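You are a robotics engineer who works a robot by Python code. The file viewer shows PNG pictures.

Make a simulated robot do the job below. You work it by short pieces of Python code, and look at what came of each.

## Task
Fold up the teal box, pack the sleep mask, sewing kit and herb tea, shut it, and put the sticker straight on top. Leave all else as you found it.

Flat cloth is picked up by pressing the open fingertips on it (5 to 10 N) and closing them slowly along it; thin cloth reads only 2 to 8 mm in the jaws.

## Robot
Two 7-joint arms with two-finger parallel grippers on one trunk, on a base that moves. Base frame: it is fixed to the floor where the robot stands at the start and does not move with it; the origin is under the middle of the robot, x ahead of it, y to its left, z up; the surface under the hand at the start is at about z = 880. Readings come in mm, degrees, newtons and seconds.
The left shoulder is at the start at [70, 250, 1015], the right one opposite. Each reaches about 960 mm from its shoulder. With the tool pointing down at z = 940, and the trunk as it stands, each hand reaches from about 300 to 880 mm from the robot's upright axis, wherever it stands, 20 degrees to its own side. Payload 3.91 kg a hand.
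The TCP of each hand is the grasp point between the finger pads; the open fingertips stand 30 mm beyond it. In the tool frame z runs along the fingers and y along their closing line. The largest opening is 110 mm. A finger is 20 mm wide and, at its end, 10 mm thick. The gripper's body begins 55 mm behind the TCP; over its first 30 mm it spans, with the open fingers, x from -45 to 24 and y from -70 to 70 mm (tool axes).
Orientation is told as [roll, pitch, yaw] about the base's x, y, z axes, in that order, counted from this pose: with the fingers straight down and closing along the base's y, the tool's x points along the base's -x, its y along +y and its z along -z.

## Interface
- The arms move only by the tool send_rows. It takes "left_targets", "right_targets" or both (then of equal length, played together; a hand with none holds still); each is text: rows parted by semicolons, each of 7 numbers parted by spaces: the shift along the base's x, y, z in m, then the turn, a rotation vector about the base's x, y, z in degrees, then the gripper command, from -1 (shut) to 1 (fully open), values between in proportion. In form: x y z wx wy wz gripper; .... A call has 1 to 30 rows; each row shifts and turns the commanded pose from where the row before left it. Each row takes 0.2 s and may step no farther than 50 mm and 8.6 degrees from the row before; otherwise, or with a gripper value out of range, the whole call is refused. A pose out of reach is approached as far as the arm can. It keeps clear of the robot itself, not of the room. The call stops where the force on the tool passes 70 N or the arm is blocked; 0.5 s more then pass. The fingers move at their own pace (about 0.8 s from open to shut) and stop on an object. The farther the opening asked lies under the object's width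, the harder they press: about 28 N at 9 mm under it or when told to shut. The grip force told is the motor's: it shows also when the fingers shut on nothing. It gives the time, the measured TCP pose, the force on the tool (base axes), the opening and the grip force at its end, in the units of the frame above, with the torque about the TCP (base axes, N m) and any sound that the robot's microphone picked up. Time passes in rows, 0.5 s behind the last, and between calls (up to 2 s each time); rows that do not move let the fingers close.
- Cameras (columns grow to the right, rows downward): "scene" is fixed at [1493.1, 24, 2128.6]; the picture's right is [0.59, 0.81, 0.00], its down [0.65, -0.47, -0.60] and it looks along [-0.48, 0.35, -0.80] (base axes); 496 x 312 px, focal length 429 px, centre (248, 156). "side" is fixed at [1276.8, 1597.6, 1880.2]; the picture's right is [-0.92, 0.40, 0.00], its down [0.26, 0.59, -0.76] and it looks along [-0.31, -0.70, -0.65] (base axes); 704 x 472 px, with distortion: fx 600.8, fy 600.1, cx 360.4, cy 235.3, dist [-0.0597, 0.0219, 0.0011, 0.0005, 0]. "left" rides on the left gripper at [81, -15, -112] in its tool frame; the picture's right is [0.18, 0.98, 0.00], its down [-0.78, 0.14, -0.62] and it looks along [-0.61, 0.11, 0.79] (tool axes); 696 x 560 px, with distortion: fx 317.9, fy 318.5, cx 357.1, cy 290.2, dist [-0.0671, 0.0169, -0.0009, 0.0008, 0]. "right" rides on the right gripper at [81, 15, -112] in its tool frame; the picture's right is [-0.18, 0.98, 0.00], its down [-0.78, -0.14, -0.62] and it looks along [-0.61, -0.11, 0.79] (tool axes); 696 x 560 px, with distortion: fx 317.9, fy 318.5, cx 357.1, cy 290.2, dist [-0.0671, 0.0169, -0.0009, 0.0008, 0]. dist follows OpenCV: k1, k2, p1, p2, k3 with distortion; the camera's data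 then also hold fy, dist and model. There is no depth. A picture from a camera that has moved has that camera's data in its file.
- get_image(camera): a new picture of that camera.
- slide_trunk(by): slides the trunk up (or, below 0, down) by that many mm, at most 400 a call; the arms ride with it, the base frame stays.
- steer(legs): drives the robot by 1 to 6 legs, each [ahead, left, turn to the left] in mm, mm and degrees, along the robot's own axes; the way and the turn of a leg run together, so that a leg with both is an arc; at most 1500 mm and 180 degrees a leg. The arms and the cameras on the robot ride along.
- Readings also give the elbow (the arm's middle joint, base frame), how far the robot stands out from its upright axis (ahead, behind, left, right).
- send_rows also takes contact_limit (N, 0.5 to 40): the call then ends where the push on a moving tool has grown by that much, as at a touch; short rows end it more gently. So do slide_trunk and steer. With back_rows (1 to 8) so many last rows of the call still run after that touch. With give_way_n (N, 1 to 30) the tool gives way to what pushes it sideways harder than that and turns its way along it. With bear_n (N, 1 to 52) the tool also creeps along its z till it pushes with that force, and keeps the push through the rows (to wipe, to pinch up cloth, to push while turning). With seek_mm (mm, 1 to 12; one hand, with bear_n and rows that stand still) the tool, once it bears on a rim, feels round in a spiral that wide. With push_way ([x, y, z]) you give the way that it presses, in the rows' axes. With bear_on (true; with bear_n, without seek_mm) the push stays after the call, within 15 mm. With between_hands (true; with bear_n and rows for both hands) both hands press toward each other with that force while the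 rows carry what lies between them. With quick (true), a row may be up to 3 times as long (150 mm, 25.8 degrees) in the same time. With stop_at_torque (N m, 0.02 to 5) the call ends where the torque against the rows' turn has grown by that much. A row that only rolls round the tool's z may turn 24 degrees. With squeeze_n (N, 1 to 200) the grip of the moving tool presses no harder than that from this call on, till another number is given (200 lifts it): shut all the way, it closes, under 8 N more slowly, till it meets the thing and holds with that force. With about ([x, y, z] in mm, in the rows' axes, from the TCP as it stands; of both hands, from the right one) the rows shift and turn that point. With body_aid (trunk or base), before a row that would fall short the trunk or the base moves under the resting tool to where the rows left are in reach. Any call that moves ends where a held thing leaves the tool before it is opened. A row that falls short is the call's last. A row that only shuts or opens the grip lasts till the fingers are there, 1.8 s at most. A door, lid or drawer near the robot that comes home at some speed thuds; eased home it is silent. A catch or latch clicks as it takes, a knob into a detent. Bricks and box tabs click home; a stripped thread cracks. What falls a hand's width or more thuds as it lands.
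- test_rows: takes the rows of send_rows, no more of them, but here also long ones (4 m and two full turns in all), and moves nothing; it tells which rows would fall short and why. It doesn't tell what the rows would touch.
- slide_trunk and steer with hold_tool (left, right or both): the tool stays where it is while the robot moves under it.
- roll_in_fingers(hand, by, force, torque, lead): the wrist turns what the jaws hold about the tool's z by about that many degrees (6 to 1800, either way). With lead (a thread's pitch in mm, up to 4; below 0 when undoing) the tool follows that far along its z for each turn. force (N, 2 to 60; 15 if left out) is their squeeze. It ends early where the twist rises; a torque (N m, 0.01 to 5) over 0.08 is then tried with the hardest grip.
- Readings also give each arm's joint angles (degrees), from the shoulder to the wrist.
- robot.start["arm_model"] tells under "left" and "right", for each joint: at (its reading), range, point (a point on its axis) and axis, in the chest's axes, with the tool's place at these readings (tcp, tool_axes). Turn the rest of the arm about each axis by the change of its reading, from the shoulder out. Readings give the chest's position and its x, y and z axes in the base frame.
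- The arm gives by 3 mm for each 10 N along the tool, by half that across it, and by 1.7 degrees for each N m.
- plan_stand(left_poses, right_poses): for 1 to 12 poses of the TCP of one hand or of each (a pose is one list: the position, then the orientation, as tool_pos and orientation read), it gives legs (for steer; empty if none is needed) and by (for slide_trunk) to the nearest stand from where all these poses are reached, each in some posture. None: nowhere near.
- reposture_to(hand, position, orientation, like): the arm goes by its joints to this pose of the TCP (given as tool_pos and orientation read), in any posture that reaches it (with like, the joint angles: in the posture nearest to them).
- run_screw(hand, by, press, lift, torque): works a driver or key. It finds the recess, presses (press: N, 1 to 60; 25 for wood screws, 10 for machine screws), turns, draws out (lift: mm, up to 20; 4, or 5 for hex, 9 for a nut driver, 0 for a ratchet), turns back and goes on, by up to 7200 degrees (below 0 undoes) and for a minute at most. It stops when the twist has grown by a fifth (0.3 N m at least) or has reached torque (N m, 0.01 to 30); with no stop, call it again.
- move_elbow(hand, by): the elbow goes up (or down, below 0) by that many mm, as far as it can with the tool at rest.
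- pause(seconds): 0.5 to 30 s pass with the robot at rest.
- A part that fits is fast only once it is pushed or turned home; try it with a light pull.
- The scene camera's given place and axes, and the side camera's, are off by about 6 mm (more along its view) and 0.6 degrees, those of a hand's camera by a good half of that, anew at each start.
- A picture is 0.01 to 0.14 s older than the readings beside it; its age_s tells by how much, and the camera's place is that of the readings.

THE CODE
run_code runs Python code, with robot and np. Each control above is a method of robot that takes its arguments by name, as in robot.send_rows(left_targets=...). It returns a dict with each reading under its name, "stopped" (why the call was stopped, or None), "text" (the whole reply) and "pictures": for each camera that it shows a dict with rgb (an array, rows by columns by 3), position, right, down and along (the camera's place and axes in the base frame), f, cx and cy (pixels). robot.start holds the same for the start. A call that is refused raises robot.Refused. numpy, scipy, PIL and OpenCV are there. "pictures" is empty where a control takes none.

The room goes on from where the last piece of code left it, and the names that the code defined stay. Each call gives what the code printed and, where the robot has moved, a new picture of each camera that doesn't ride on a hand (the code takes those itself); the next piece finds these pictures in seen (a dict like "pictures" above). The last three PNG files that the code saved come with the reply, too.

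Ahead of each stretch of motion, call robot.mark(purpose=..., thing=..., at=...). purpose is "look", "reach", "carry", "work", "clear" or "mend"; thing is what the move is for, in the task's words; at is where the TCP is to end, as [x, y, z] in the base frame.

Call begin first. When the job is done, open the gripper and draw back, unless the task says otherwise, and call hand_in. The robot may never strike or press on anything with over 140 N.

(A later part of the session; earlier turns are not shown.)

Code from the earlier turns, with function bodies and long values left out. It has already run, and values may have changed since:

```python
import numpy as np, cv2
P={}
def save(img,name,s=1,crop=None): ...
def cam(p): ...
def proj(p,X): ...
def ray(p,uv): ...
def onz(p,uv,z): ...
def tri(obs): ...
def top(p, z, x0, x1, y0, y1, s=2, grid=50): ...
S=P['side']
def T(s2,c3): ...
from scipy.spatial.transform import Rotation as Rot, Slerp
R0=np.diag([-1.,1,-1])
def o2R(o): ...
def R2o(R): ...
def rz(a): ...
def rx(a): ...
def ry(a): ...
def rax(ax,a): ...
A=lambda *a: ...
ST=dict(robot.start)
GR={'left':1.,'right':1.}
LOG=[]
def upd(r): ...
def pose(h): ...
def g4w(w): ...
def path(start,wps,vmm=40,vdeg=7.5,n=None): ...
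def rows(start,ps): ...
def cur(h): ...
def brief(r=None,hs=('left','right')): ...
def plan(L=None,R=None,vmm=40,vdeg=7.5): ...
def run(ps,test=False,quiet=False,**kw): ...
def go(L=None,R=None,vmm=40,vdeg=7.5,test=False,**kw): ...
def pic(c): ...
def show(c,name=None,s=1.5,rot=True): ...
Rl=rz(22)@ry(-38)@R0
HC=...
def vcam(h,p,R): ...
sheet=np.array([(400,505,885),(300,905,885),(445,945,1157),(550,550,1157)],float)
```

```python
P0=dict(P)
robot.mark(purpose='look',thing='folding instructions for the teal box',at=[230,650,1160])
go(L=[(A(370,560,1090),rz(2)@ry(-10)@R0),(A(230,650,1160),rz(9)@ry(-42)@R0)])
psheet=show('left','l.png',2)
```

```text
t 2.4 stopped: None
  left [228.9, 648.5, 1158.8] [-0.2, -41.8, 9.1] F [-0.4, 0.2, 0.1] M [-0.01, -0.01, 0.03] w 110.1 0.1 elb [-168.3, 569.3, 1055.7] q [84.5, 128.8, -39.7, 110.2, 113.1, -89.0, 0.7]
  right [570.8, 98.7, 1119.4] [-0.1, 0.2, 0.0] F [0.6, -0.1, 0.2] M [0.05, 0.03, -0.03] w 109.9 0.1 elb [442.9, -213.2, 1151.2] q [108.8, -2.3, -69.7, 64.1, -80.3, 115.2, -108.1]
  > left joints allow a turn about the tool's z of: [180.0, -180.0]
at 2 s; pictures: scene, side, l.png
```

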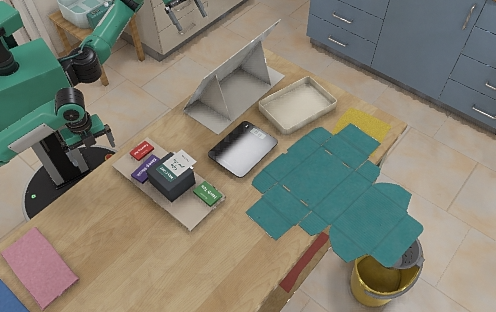

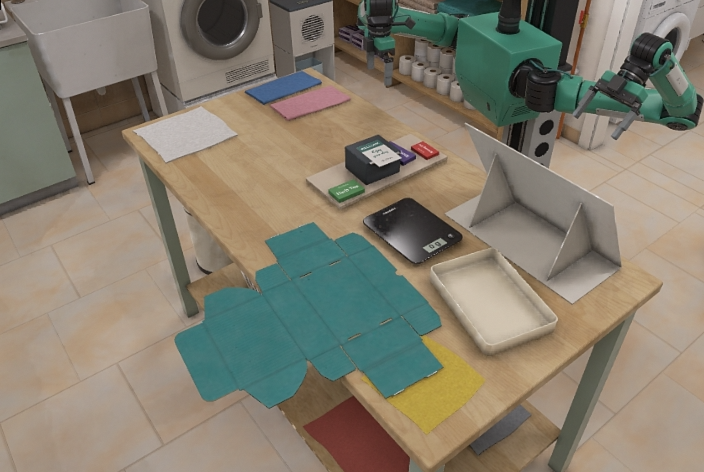

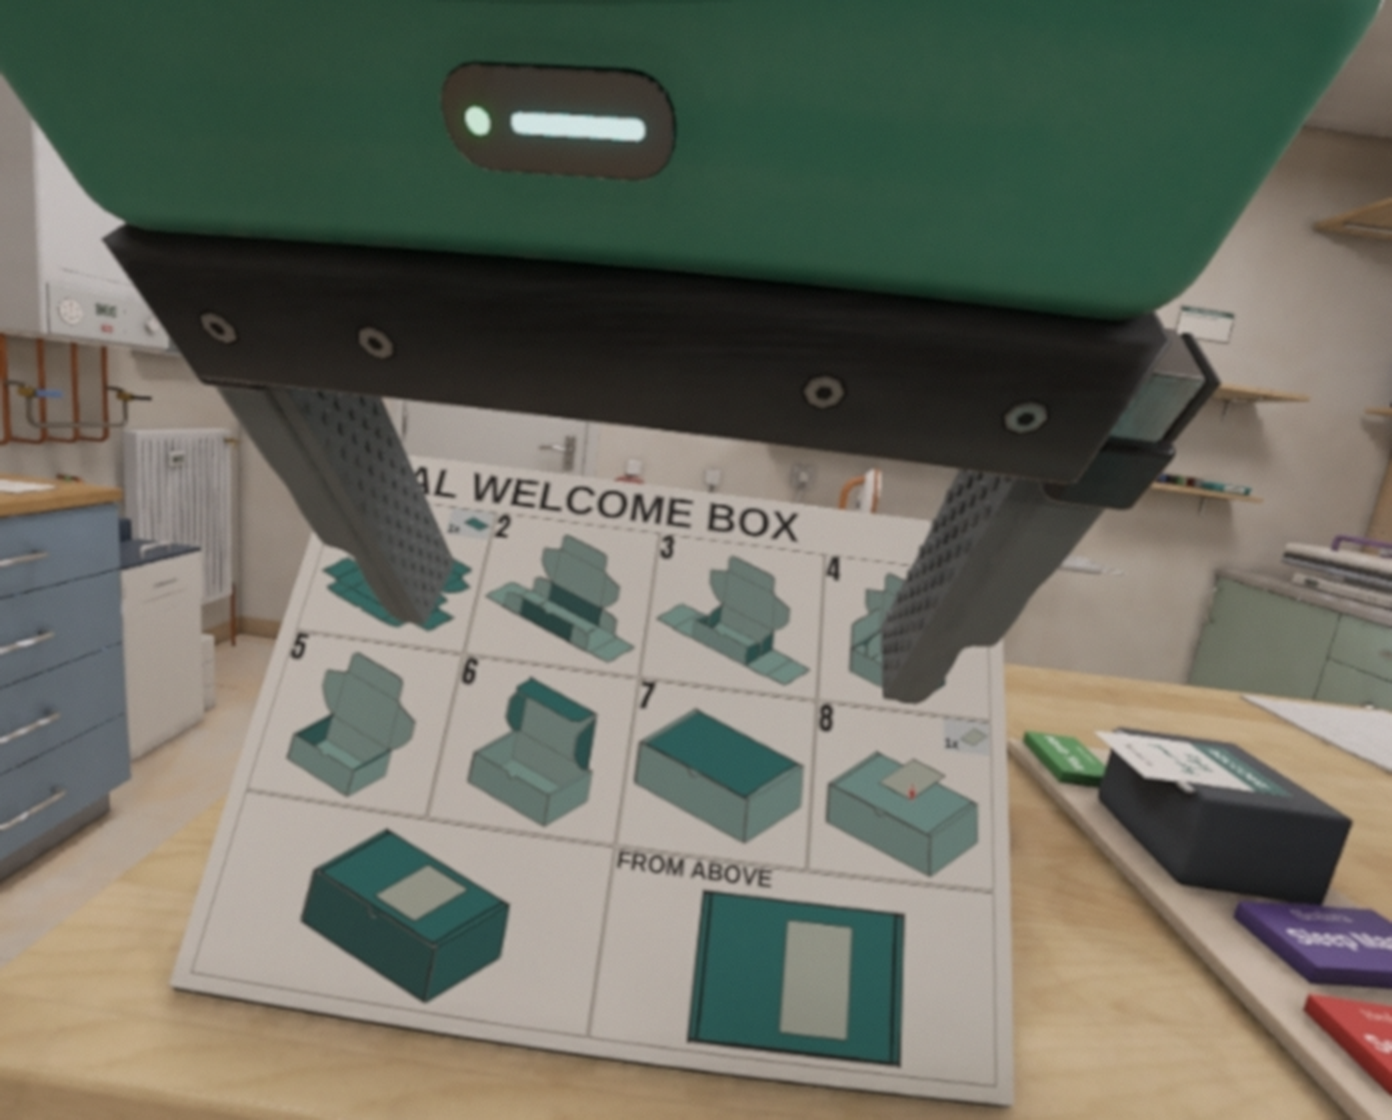

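```python
def unrot(uv,s): # from shown (rotated, scaled) picture to raw px
    uv=np.array(uv,float); return A(695,559)-((uv+.5)/s-.5)
pl=P0['left']
# sheet corners seen in both left pictures
def raw(uv,s): return (np.array(uv,float)+.5)/s-.5
pts=[((1012,1104),(447,139)),((591,1036),(864,123)),((615,847),(927,256)),((992,890),(456,283)),((900,1065),(558,145)),((688,1041),(767,131)),((703,891),(803,235)),((904,914),(566,248)),((808,868),(691,268))]
X=[]
for a,b in pts:
    x,e=tri([(psheet,unrot(a,2)),(pl,raw(b,1.5))]); X.append(x); print(x.round(1),e)
X=np.array(X); c=X.mean(0); n=np.linalg.svd(X-c)[2][2]; print(n)
n=n*np.sign(n[2]); e1=np.cross([0,0,1],n); e1/=np.linalg.norm(e1); e2=np.cross(n,e1)
def planeview(p,c,e1,e2,r1,r2,s):
    a=np.arange(r1[0],r1[1],1/s); b=np.arange(r2[1],r2[0],-1/s)
    Xg=c+a[None,:,None]*e1+b[:,None,None]*e2
    u=proj(p,Xg).astype(np.float32); return cv2.remap(p['rgb'],u[...,0],u[...,1],cv2.INTER_CUBIC)
save(planeview(psheet,c,e1,e2,(-330,120),(-80,280),3),'a.png')
save(planeview(pl,c,e1,e2,(-150,120),(-80,160),5),'b.png')
```

```text
[383.8 486.6 883.2] [0.1, 0.1]
[334.1 691.6 894.4] [3.4, 3.4]
[376.4 703.4 968.4] [3.3, 3.3]
[430.2 506.4 964. ] [0.1, 0.1]
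[375.  543.5 893.8] [1.1, 1.1]
[348.1 645.6 895.1] [1.9, 1.9]
[382.3 654.9 952.8] [2.4, 2.4]
[409.3 552.  951.5] [1.4, 1.4]
[402.7 604.8 968. ] [1.9, 1.9]
[ 0.8255737   0.23044604 -0.51509483]
at 2 s; pictures: a.png, b.png
```

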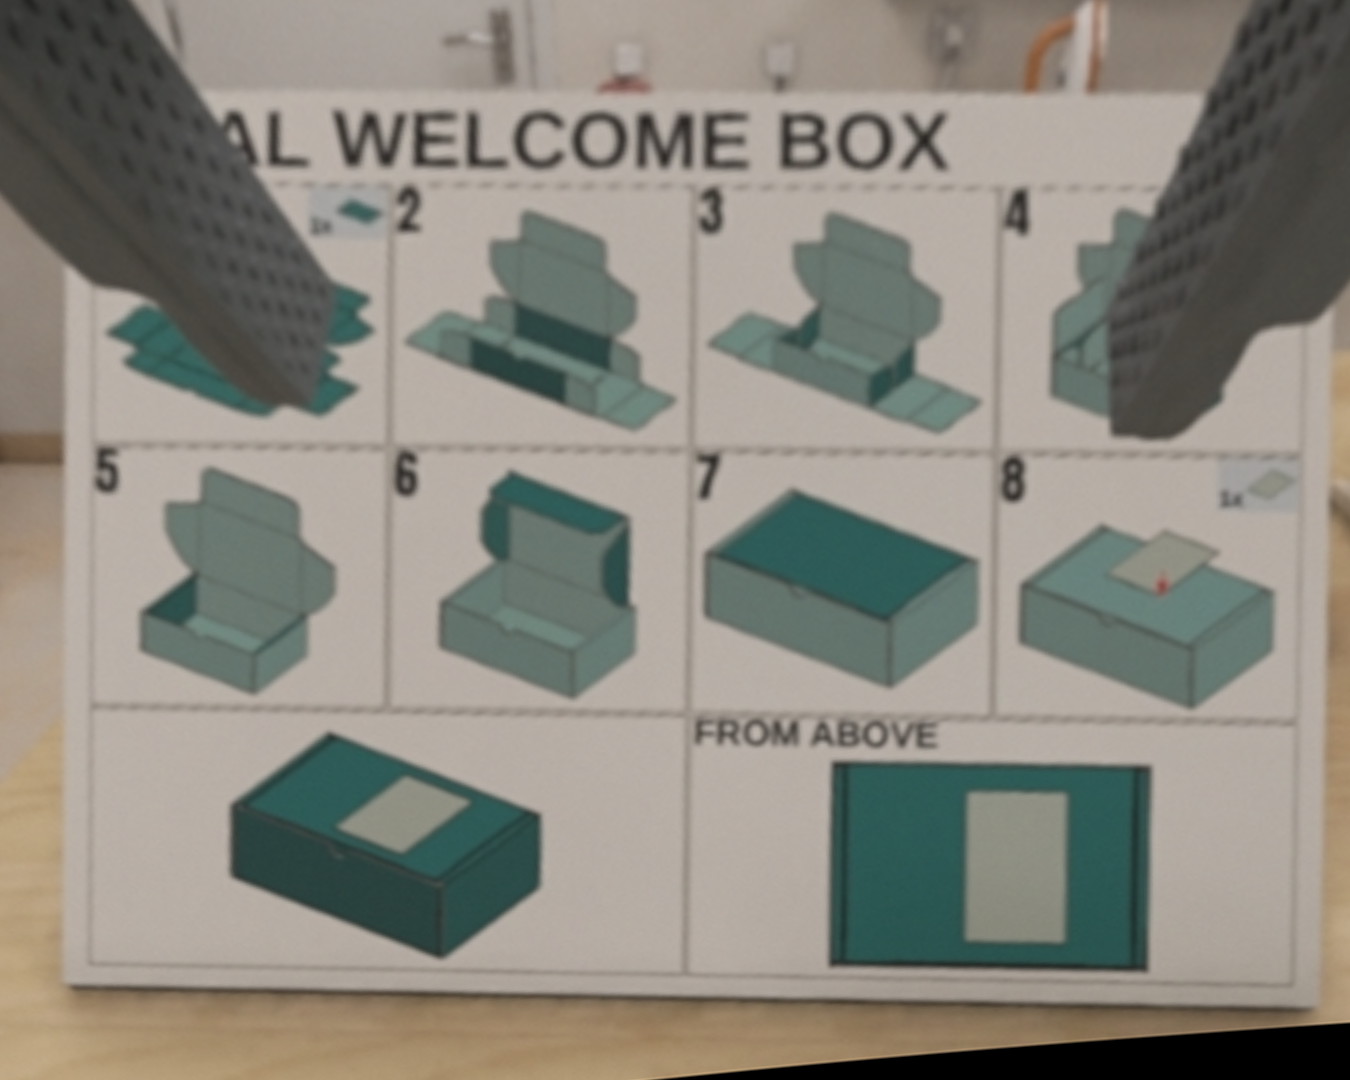

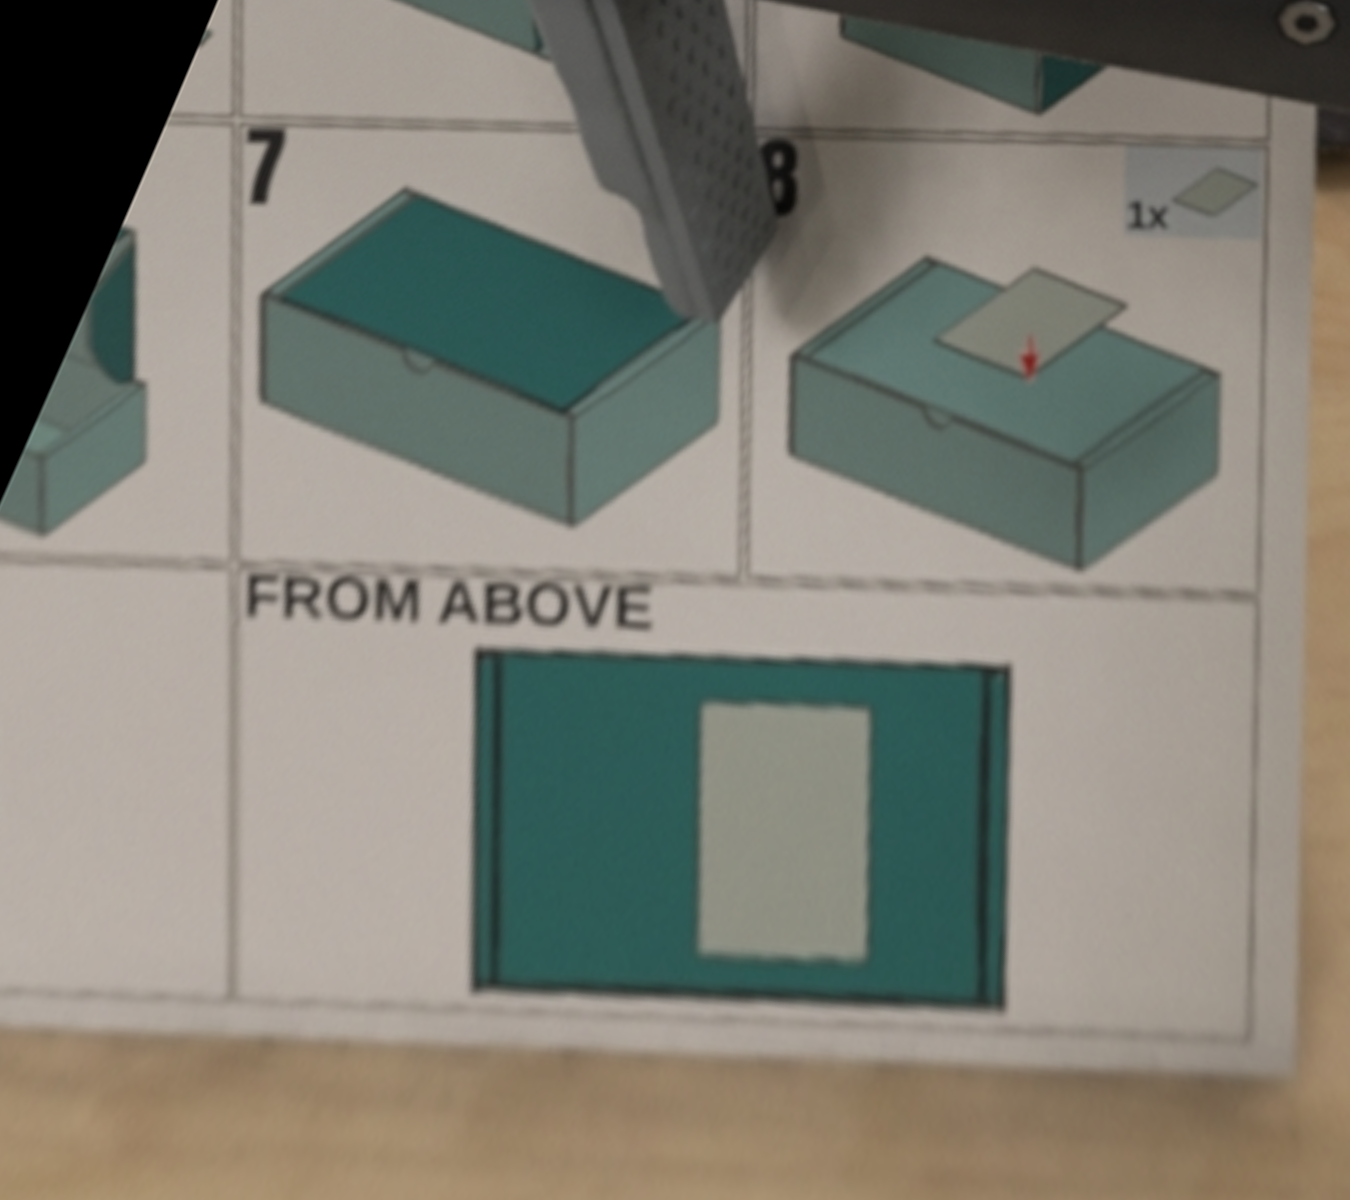

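```python
save(top(psheet,0,-600,4000,-2500,2800,.22,200),'a.png')
save(top(P0['right'],0,-600,2400,-2500,1000,.3,200),'b.png')
save(P0['scene']['rgb'],'c.png',6,(330,215,450,312))
```

```text
at 2 s; pictures: a.png, b.png, c.png
```

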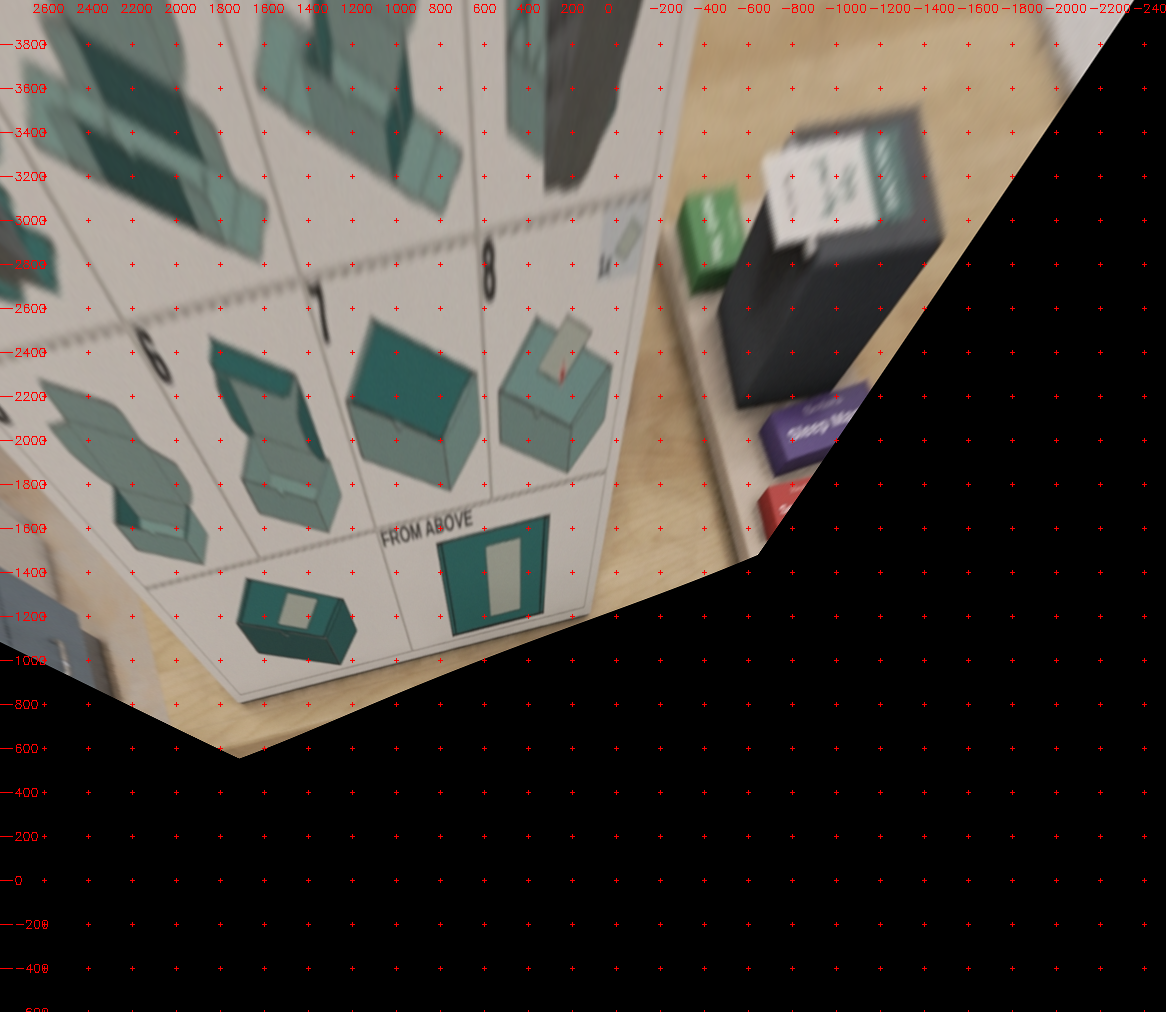

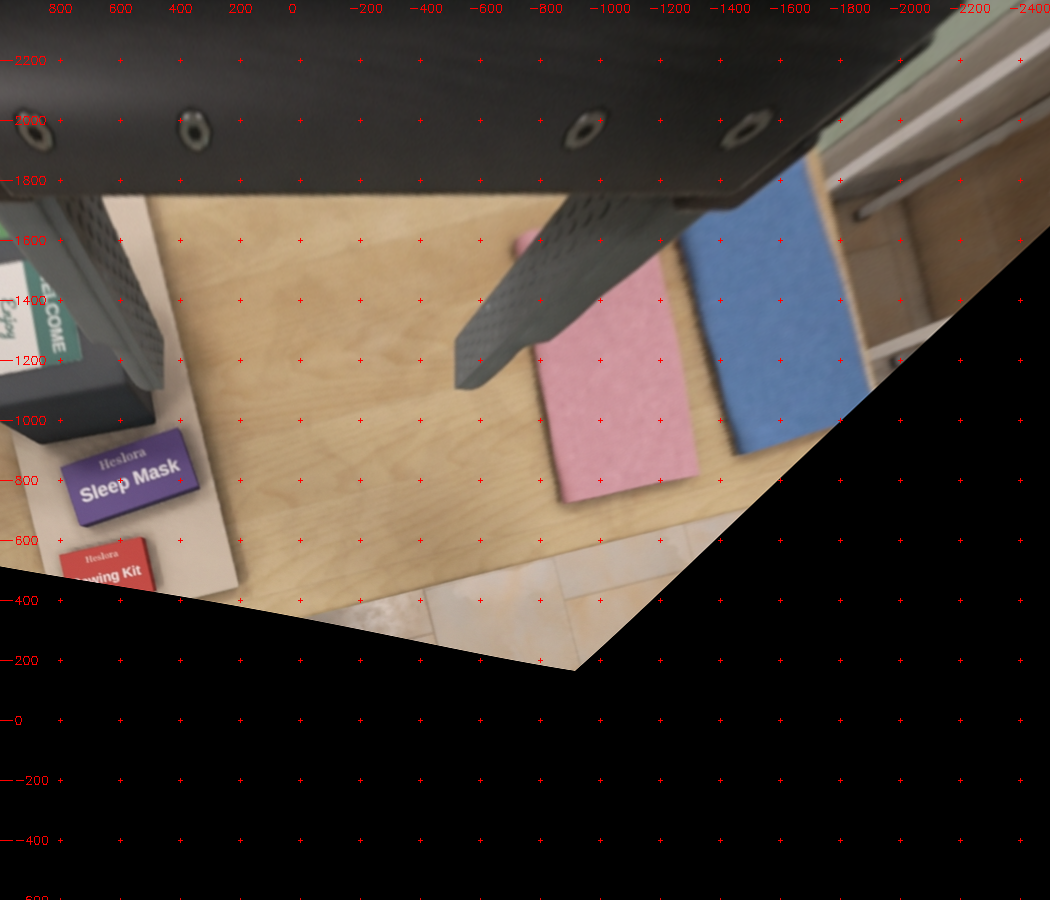

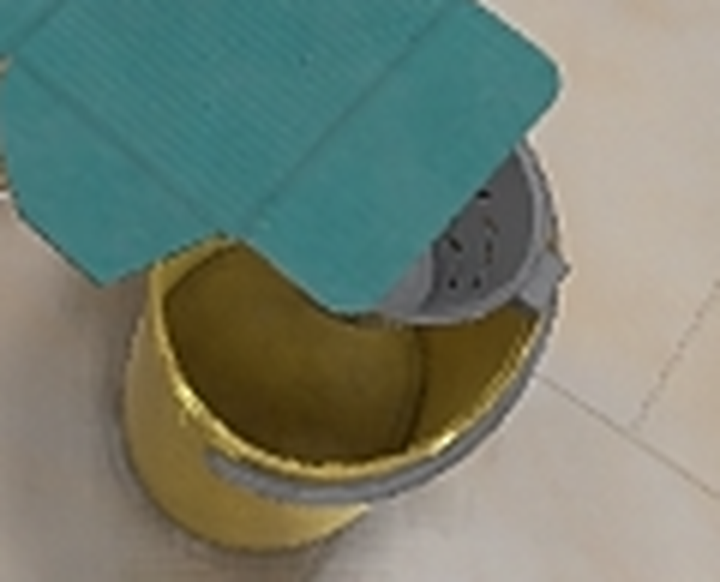

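```python
AM=robot.start['arm_model']
def chest():
    return np.array(ST['chest position'],float),np.array(ST['chest axes'],float).T
def fk(h,q,ch=None):
    m=AM[h]; Rm=np.eye(3); t=np.zeros(3); pts=[];axs=[]
    for i in range(7):
        p=np.array(m['point'][i]);a=np.array(m['axis'][i])
        pts.append(Rm@p+t);axs.append(Rm@a)
        Ri=rax(a,q[i]-m['at'][i]); t=t+Rm@(p-Ri@p); Rm=Rm@Ri
    tcp=Rm@np.array(m['tcp'])+t; Rt=Rm@np.array(m['tool_axes']).T
    c,Rc=ch or chest()
    return c+Rc@tcp,Rc@Rt,np.array(pts)@Rc.T+c,np.array(axs)@Rc.T
for h in('left','right'):
    p,R,pts,_=fk(h,ST[h+'_joint angles']); print(p.round(1),R2o(R).round(1),pts.round())
TA=13.9; N_=rz(TA)@A(1,0,0); T_=rz(TA)@A(0,1,0)
def nt(n,t,z=0): return (n+449)*N_+t*T_+A(0,0,z)
def tn(p): p=np.array(list(p)+[0]*(3-len(p)),float); return A(p@N_-449,p@T_,p[2])
print(tn(onz(S,[(212,271)],0)[0]),tn(onz(S,[(195,255)],0)[0]),tn(onz(S,[(228,268)],0)[0]),tn(onz(S,[(340,55),(455,112),(400,85)],0)[1]))
save(seen['side']['rgb'],'a.png',6,(560,10,704,150))
save(P0['side']['rgb'],'b.png',6,(330,0,570,160))
save(P0['scene']['rgb'],'c.png',6,(0,0,240,170))
```

```text
[ 225.7  646.8 1160.8] [ -0.  -41.8   9. ] [[  69.  175. 1016.]
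 [  69.  251. 1016.]
 [  -6.  344. 1023.]
 [-169.  570. 1054.]
 [ -88.  600. 1138.]
 [ 101.  627. 1302.]
 [ 137.  633. 1261.]]
[ 566.4   96.3 1122. ] [-0.   0.   0.1] [[  69. -174. 1016.]
 [  69. -249. 1016.]
 [ 183. -245. 1055.]
 [ 445. -215. 1152.]
 [ 496. -120. 1205.]
 [ 566.   96. 1312.]
 [ 566.   96. 1257.]]
[ 514.55561193 -712.55142594    0.        ] [ 528.35371784 -858.63961718    0.        ] [ 447.43074327 -685.80545259    0.        ] [-1387.11228312 -1093.10755699     0.        ]
at 2 s; pictures: a.png, b.png, c.png
```

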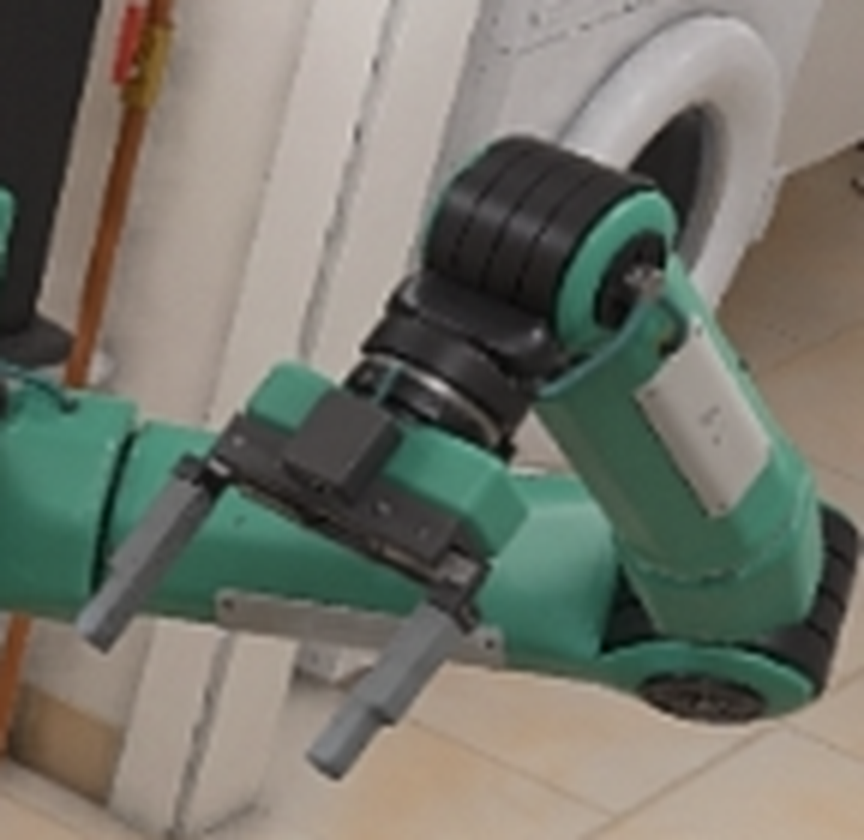

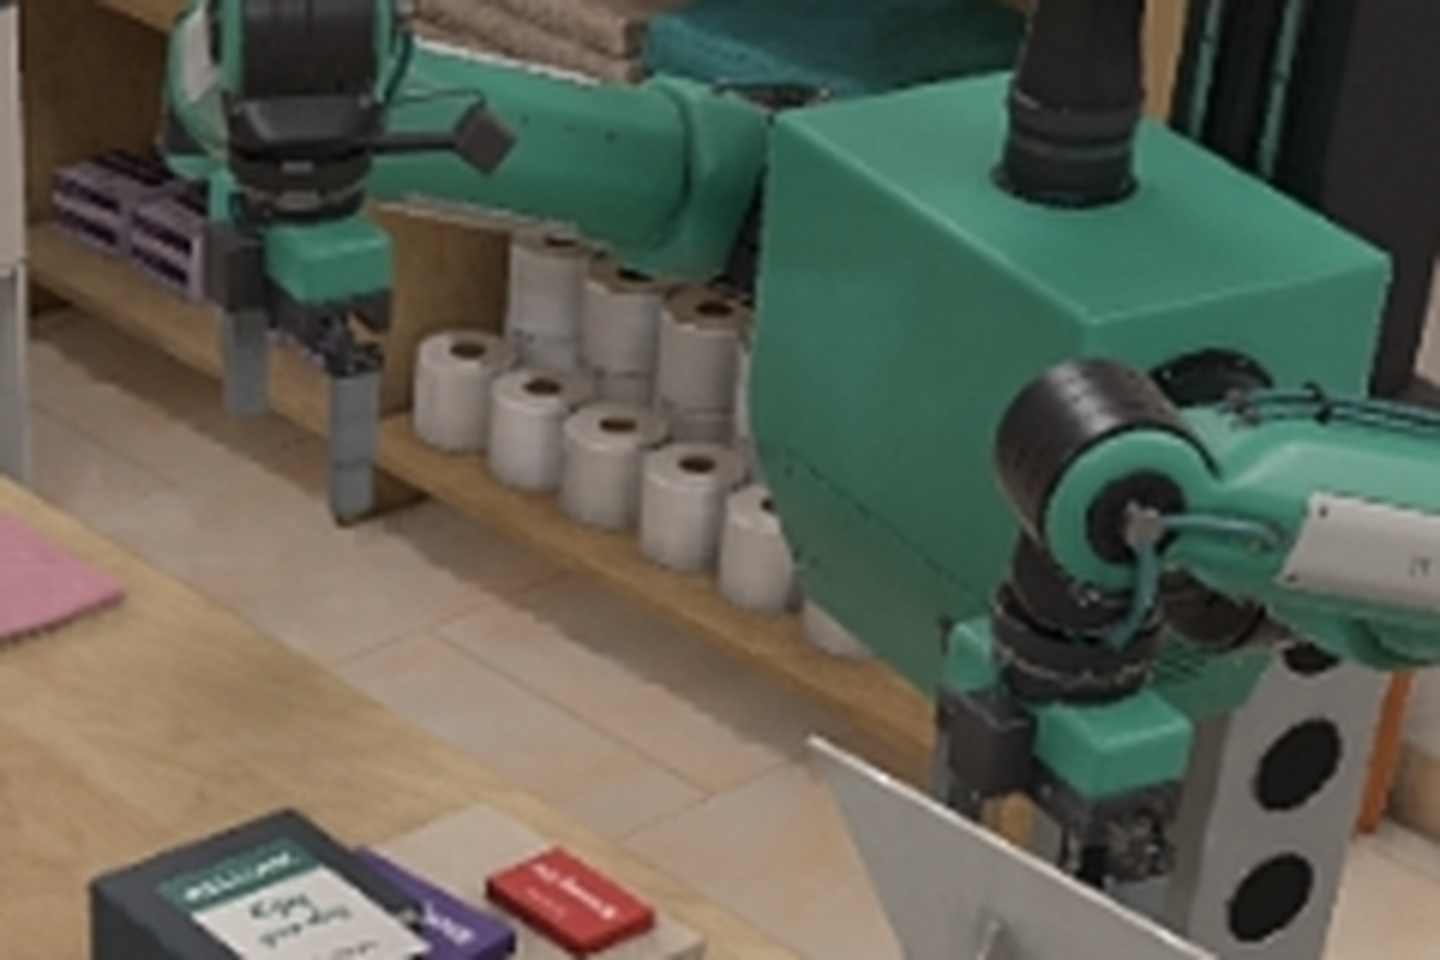

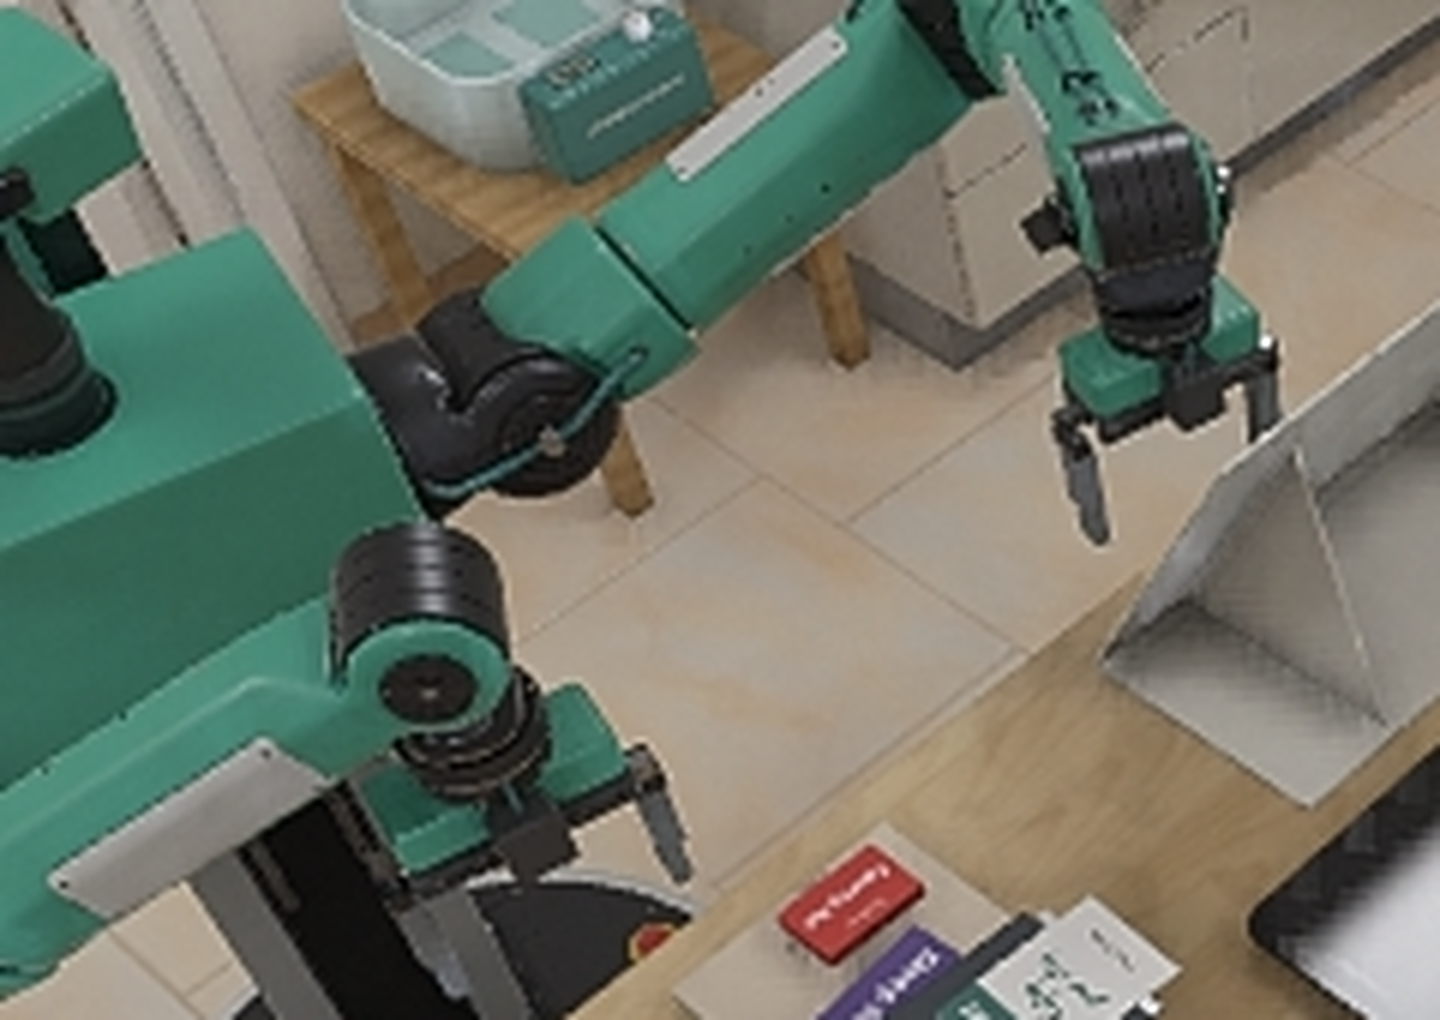

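```python
def base(): 
    b=ST['robot x, y, heading']; return A(b[0],b[1],0),b[2]
def inb(p): b,h=base(); return b+rz(h)@np.array(p,float)
def arc_leg(p0,h0,p1,h1):
    th=np.radians(h1-h0); d=rz(-h0)@(np.array(p1)-np.array(p0))
    V=np.eye(2) if abs(th)<1e-6 else np.array([[np.sin(th),-(1-np.cos(th))],[1-np.cos(th),np.sin(th)]])/th
    v=np.linalg.solve(V,d[:2]); return [round(float(v[0]),1),round(float(v[1]),1),round(float(h1-h0),2)]
def legs_to(wps):
    p,h=base(); L=[]
    for q,g in wps:
        while g-h>180: h+=360
        while g-h<-180: h-=360
        L.append(arc_leg(p,h,q,g)); p,h=q,g
    return L
robot.mark(purpose='reach',thing='teal box (round the table to its far side)',at=[1100,500,1200])
upd(robot.slide_trunk(by=250))
go(L=[(A(330,520,1350),rz(5)@ry(-20)@R0),(A(440,200,1260),R0)],R=[(A(450,-180,1260),rz(-20)@R0)],vmm=45)
lg=legs_to([(nt(-500,-600),TA)]); print(lg)
r=upd(robot.steer(legs=lg)); brief(r); print(ST['robot x, y, heading'],ST['stands out'],tn(base()[0]))
p=show('right','r.png',1.5); save(top(p,0,-200,2400,-2400,200,.35,200),'a.png')
```

```text
t 9.8 stopped: None
  left [438.3, 198.8, 1262.8] [0.3, 0.0, -0.1] F [0.4, -0.1, 0.1] M [0.0, -0.01, -0.03] w 110.1 0.1 elb [231.6, 498.3, 1533.5] q [-29.2, 139.3, 49.5, 121.2, 129.9, -76.1, 59.0]
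  right [448.3, -180.8, 1261.4] [0.0, -0.2, -19.9] F [-0.5, 0.0, 0.0] M [0.03, -0.01, -0.01] w 109.9 0.0 elb [328.2, -527.4, 1393.2] q [116.1, 46.8, -89.2, 119.4, -64.8, 98.1, -85.4]
  > left joints allow a turn about the tool's z of: [240.0, -120.0]
  > right joints allow a turn about the tool's z of: [280.0, -90.0]
[[18.1, -605.5, 13.8]]
t 13.3 stopped: None
  left [470.2, -302.2, 1263.0] [0.0, 0.0, 13.6] F [-0.5, -0.7, 0.1] M [-0.01, -0.02, -0.02] w 110.1 0.0 elb [201.0, -59.7, 1531.2] q [-29.2, 139.1, 49.5, 121.1, 130.0, -76.1, 58.8]
  right [567.4, -667.6, 1261.1] [0.0, -0.2, -6.3] F [-0.3, 0.4, 0.6] M [-0.03, 0.0, 0.01] w 109.9 0.1 elb [536.5, -1034.8, 1391.0] q [116.1, 46.8, -89.2, 119.4, -64.8, 98.1, -85.4]
[89.3, -601.9, 13.5] [496.0, 290.0, 586.0, 595.0] [-506.90827696 -605.72661446    0.        ]
at 13 s; pictures: scene, side, r.png, a.png
```

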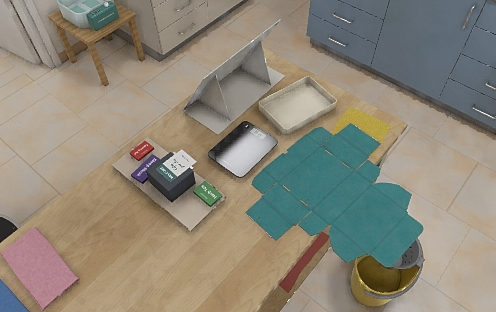

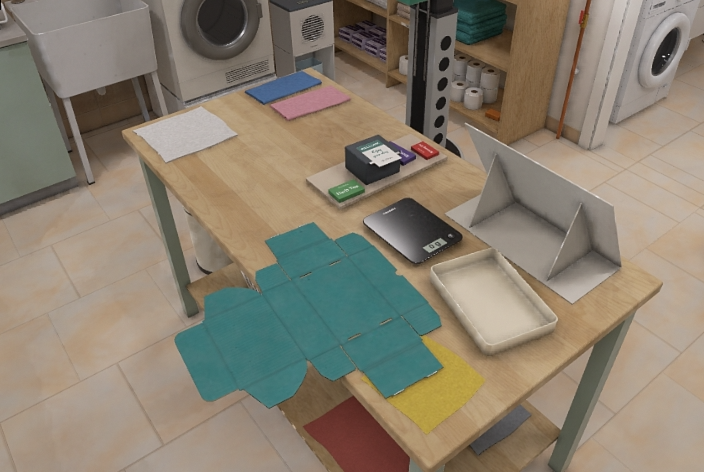

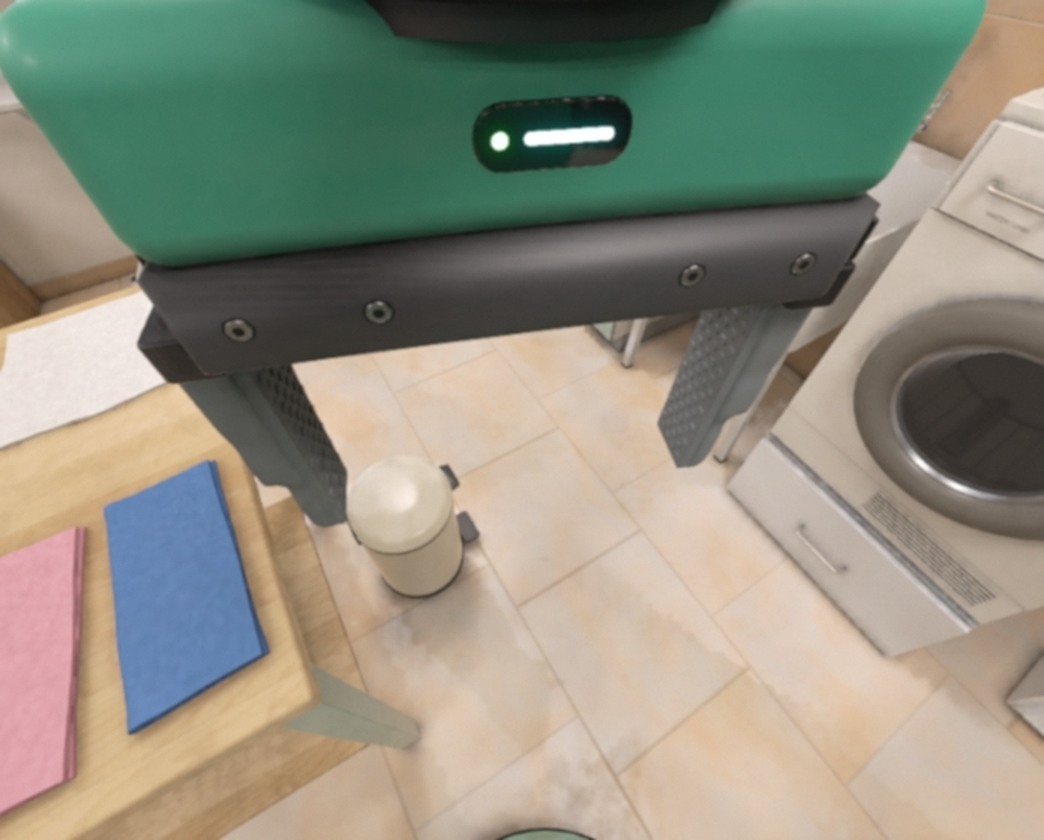

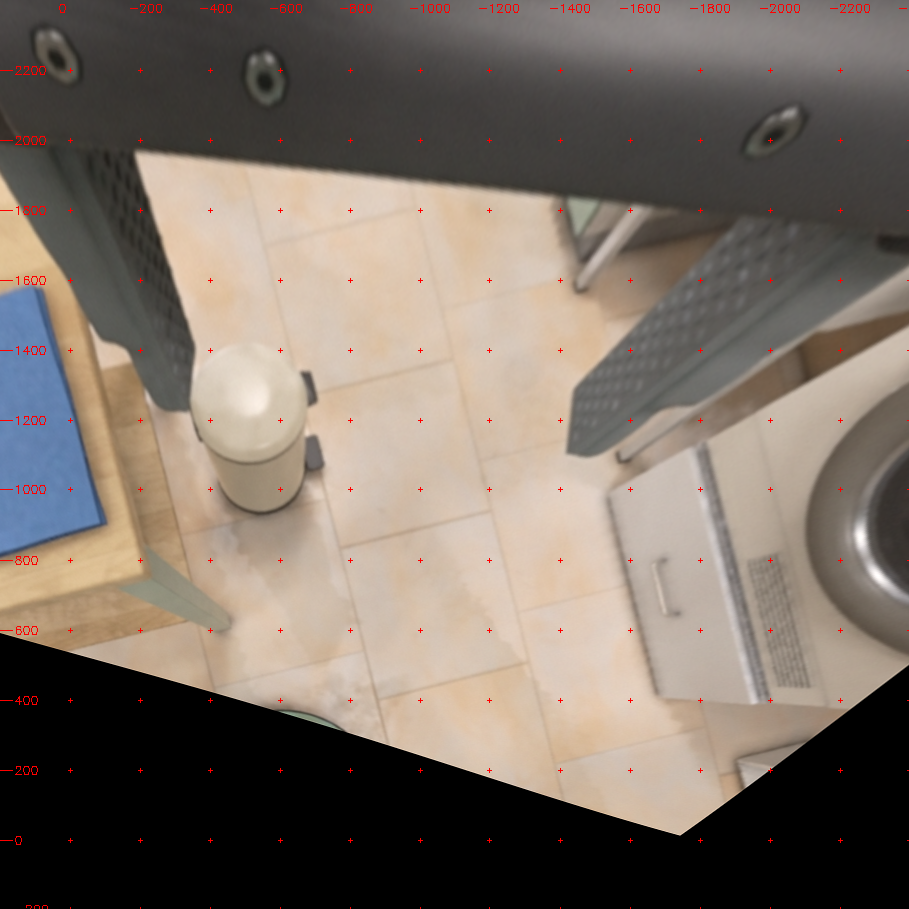

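```python
lg=legs_to([(nt(230,-1340),TA+90),(nt(640,-1340),TA+90),(nt(1280,-690),TA+180)]); print(lg)
r=upd(robot.steer(legs=lg)); brief(r); print(ST['robot x, y, heading'],ST['stands out'],tn(base()[0]))
p=show('right','r.png',1.5)
```

```text
[[6.1, -1156.6, 90.4], [0.0, -410.0, 0.0], [7.9, -1013.2, 90.0]]
t 26.4 stopped: None
  left [1474.0, -540.2, 1262.1] [0.1, 0.0, -167.1] F [0.2, -0.1, -0.1] M [0.05, -0.02, 0.01] w 110.1 0.0 elb [1742.8, -788.6, 1529.6] q [-29.2, 139.1, 49.5, 121.1, 130.0, -76.1, 58.8]
  right [1379.8, -172.4, 1261.0] [-0.1, -0.2, 172.8] F [0.4, 0.0, -0.1] M [0.03, -0.01, -0.03] w 109.9 0.1 elb [1417.1, 195.1, 1395.2] q [116.1, 46.8, -89.2, 119.4, -64.8, 98.1, -85.4]
  > cut short: leg 1, 3
[1858.9, -249.8, -166.9] [496.0, 290.0, 585.0, 596.0] [1295.45590259 -689.04488526    0.        ]
at 26 s; pictures: scene, side, r.png
```

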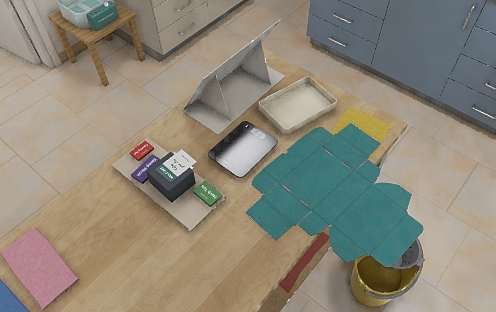

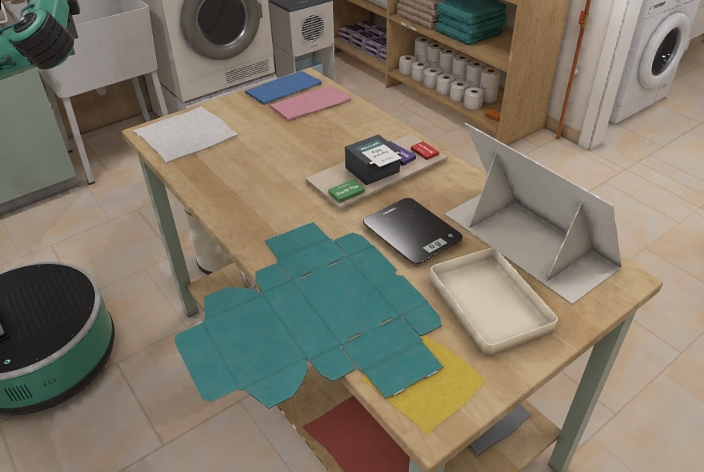

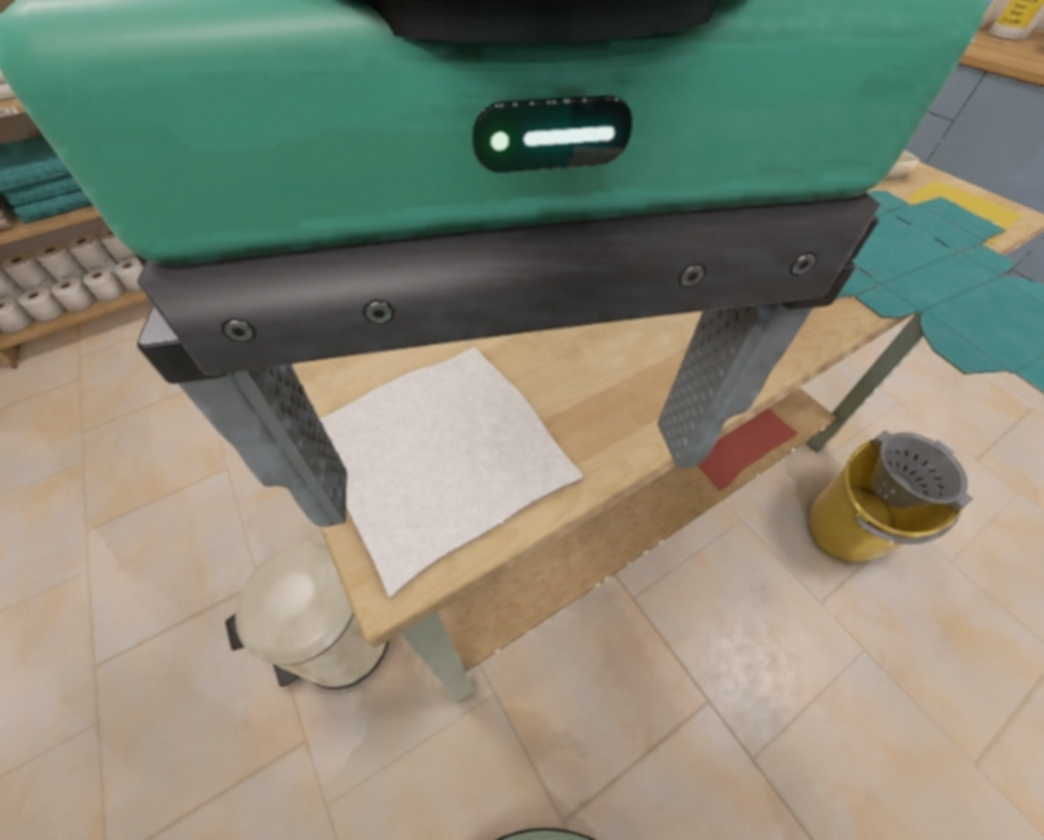

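```python
print(r['text'])
save(top(p,0,800,1800,-200,1400,.7,100),'a.png')
print(tri([(p,unrot((965,497),1.5)),(P0['scene'],A(330+560/6,215+268/6))]))
print(tri([(p,unrot((861,519),1.5)),(P0['scene'],A(330+215/6,215+460/6))]))
```

```text
t: 26.4
left_tool_pos: [1474.0, -540.2, 1262.1]
left_orientation: [0.1, 0.0, -167.1]
left_wrist_force: [0.2, -0.1, -0.1]
left_moment: [0.05, -0.02, 0.01]
left_width: 110.1
left_grip_force: 0.0
left_joint angles: [-29.2, 139.1, 49.5, 121.1, 130.0, -76.1, 58.8]
left_elbow: [1742.8, -788.6, 1529.6]
right_tool_pos: [1379.8, -172.4, 1261.0]
right_orientation: [-0.1, -0.2, 172.8]
right_wrist_force: [0.4, 0.0, -0.1]
right_moment: [0.03, -0.01, -0.03]
right_width: 109.9
right_grip_force: 0.1
right_joint angles: [116.1, 46.8, -89.2, 119.4, -64.8, 98.1, -85.4]
right_elbow: [1417.1, 195.1, 1395.2]
trunk travel left (down, up): [-700.0, 240.0]
robot x, y, heading: [1858.9, -249.8, -166.9]
stands out: [496.0, 290.0, 585.0, 596.0]
chest position: [1853.8, -249.0, 1263.9]
chest axes: [[-0.9748, -0.2232, -0.0033], [0.2232, -0.9748, -0.0006], [-0.0031, -0.0013, 1.0]]
cut short: leg 1, 3
(array([1309.83412873, 1150.53810296,  259.43769592]), [11.3, 11.3])
(array([1262.01089611,  832.62953364,  249.5527784 ]), [7.5, 7.5])
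at 26 s; pictures: a.png
```

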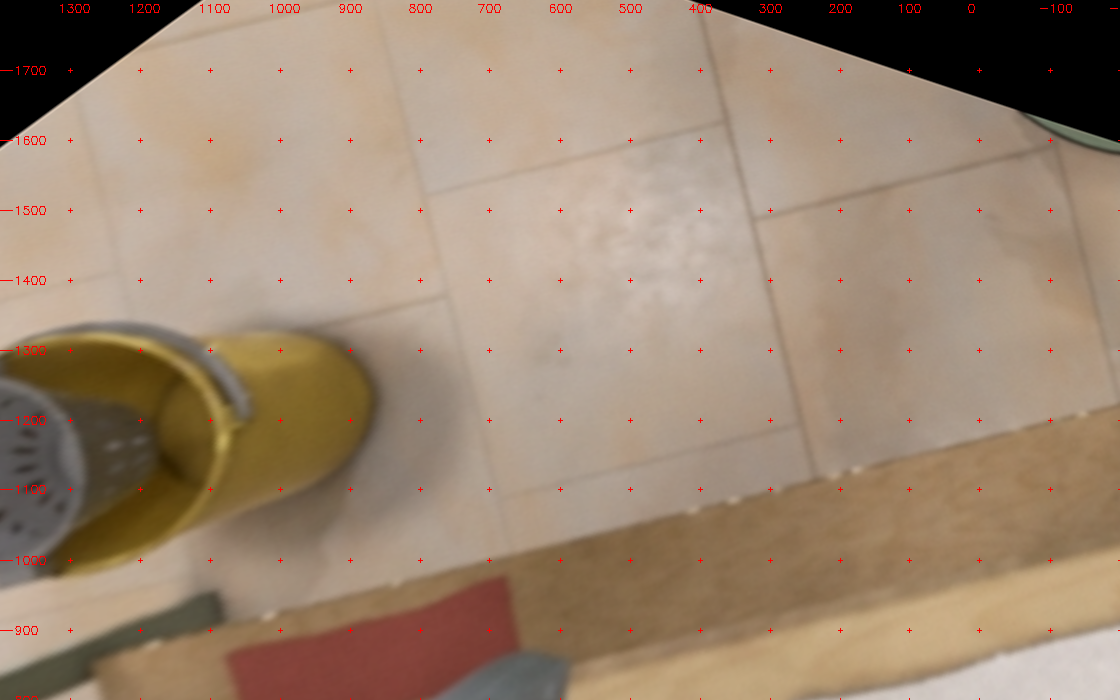

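```python
lg=legs_to([(nt(1160,190),TA+180)]); print(lg)
r=upd(robot.steer(legs=lg)); brief(r); print(ST['robot x, y, heading'],ST['stands out'],tn(base()[0]))
p1r=show('right','r.png',1.5); p1l=show('left','l.png',1.5)
save(top(p1r,882,700,1350,350,1050,1.8,50),'a.png')
```

```text
[[141.6, -878.1, 0.8]]
t 31.3 stopped: None
  left [1134.9, 284.4, 1263.6] [0.1, 0.0, -166.3] F [-0.7, 0.5, 0.7] M [0.02, 0.03, 0.03] w 110.1 0.1 elb [1406.9, 38.9, 1528.6] q [-29.2, 139.1, 49.5, 121.1, 130.0, -76.1, 58.8]
  right [1035.3, 649.5, 1262.1] [0.0, -0.2, 173.9] F [-0.1, -0.8, -0.8] M [0.01, 0.02, 0.01] w 109.9 0.1 elb [1069.9, 1016.4, 1394.8] q [116.2, 46.8, -89.2, 119.4, -64.8, 98.1, -85.4]
[1511.2, 580.2, -165.9] [496.0, 290.0, 586.0, 595.0] [1157.32705721  200.17708482    0.        ]
at 31 s; pictures: scene, side, r.png, l.png, a.png
```

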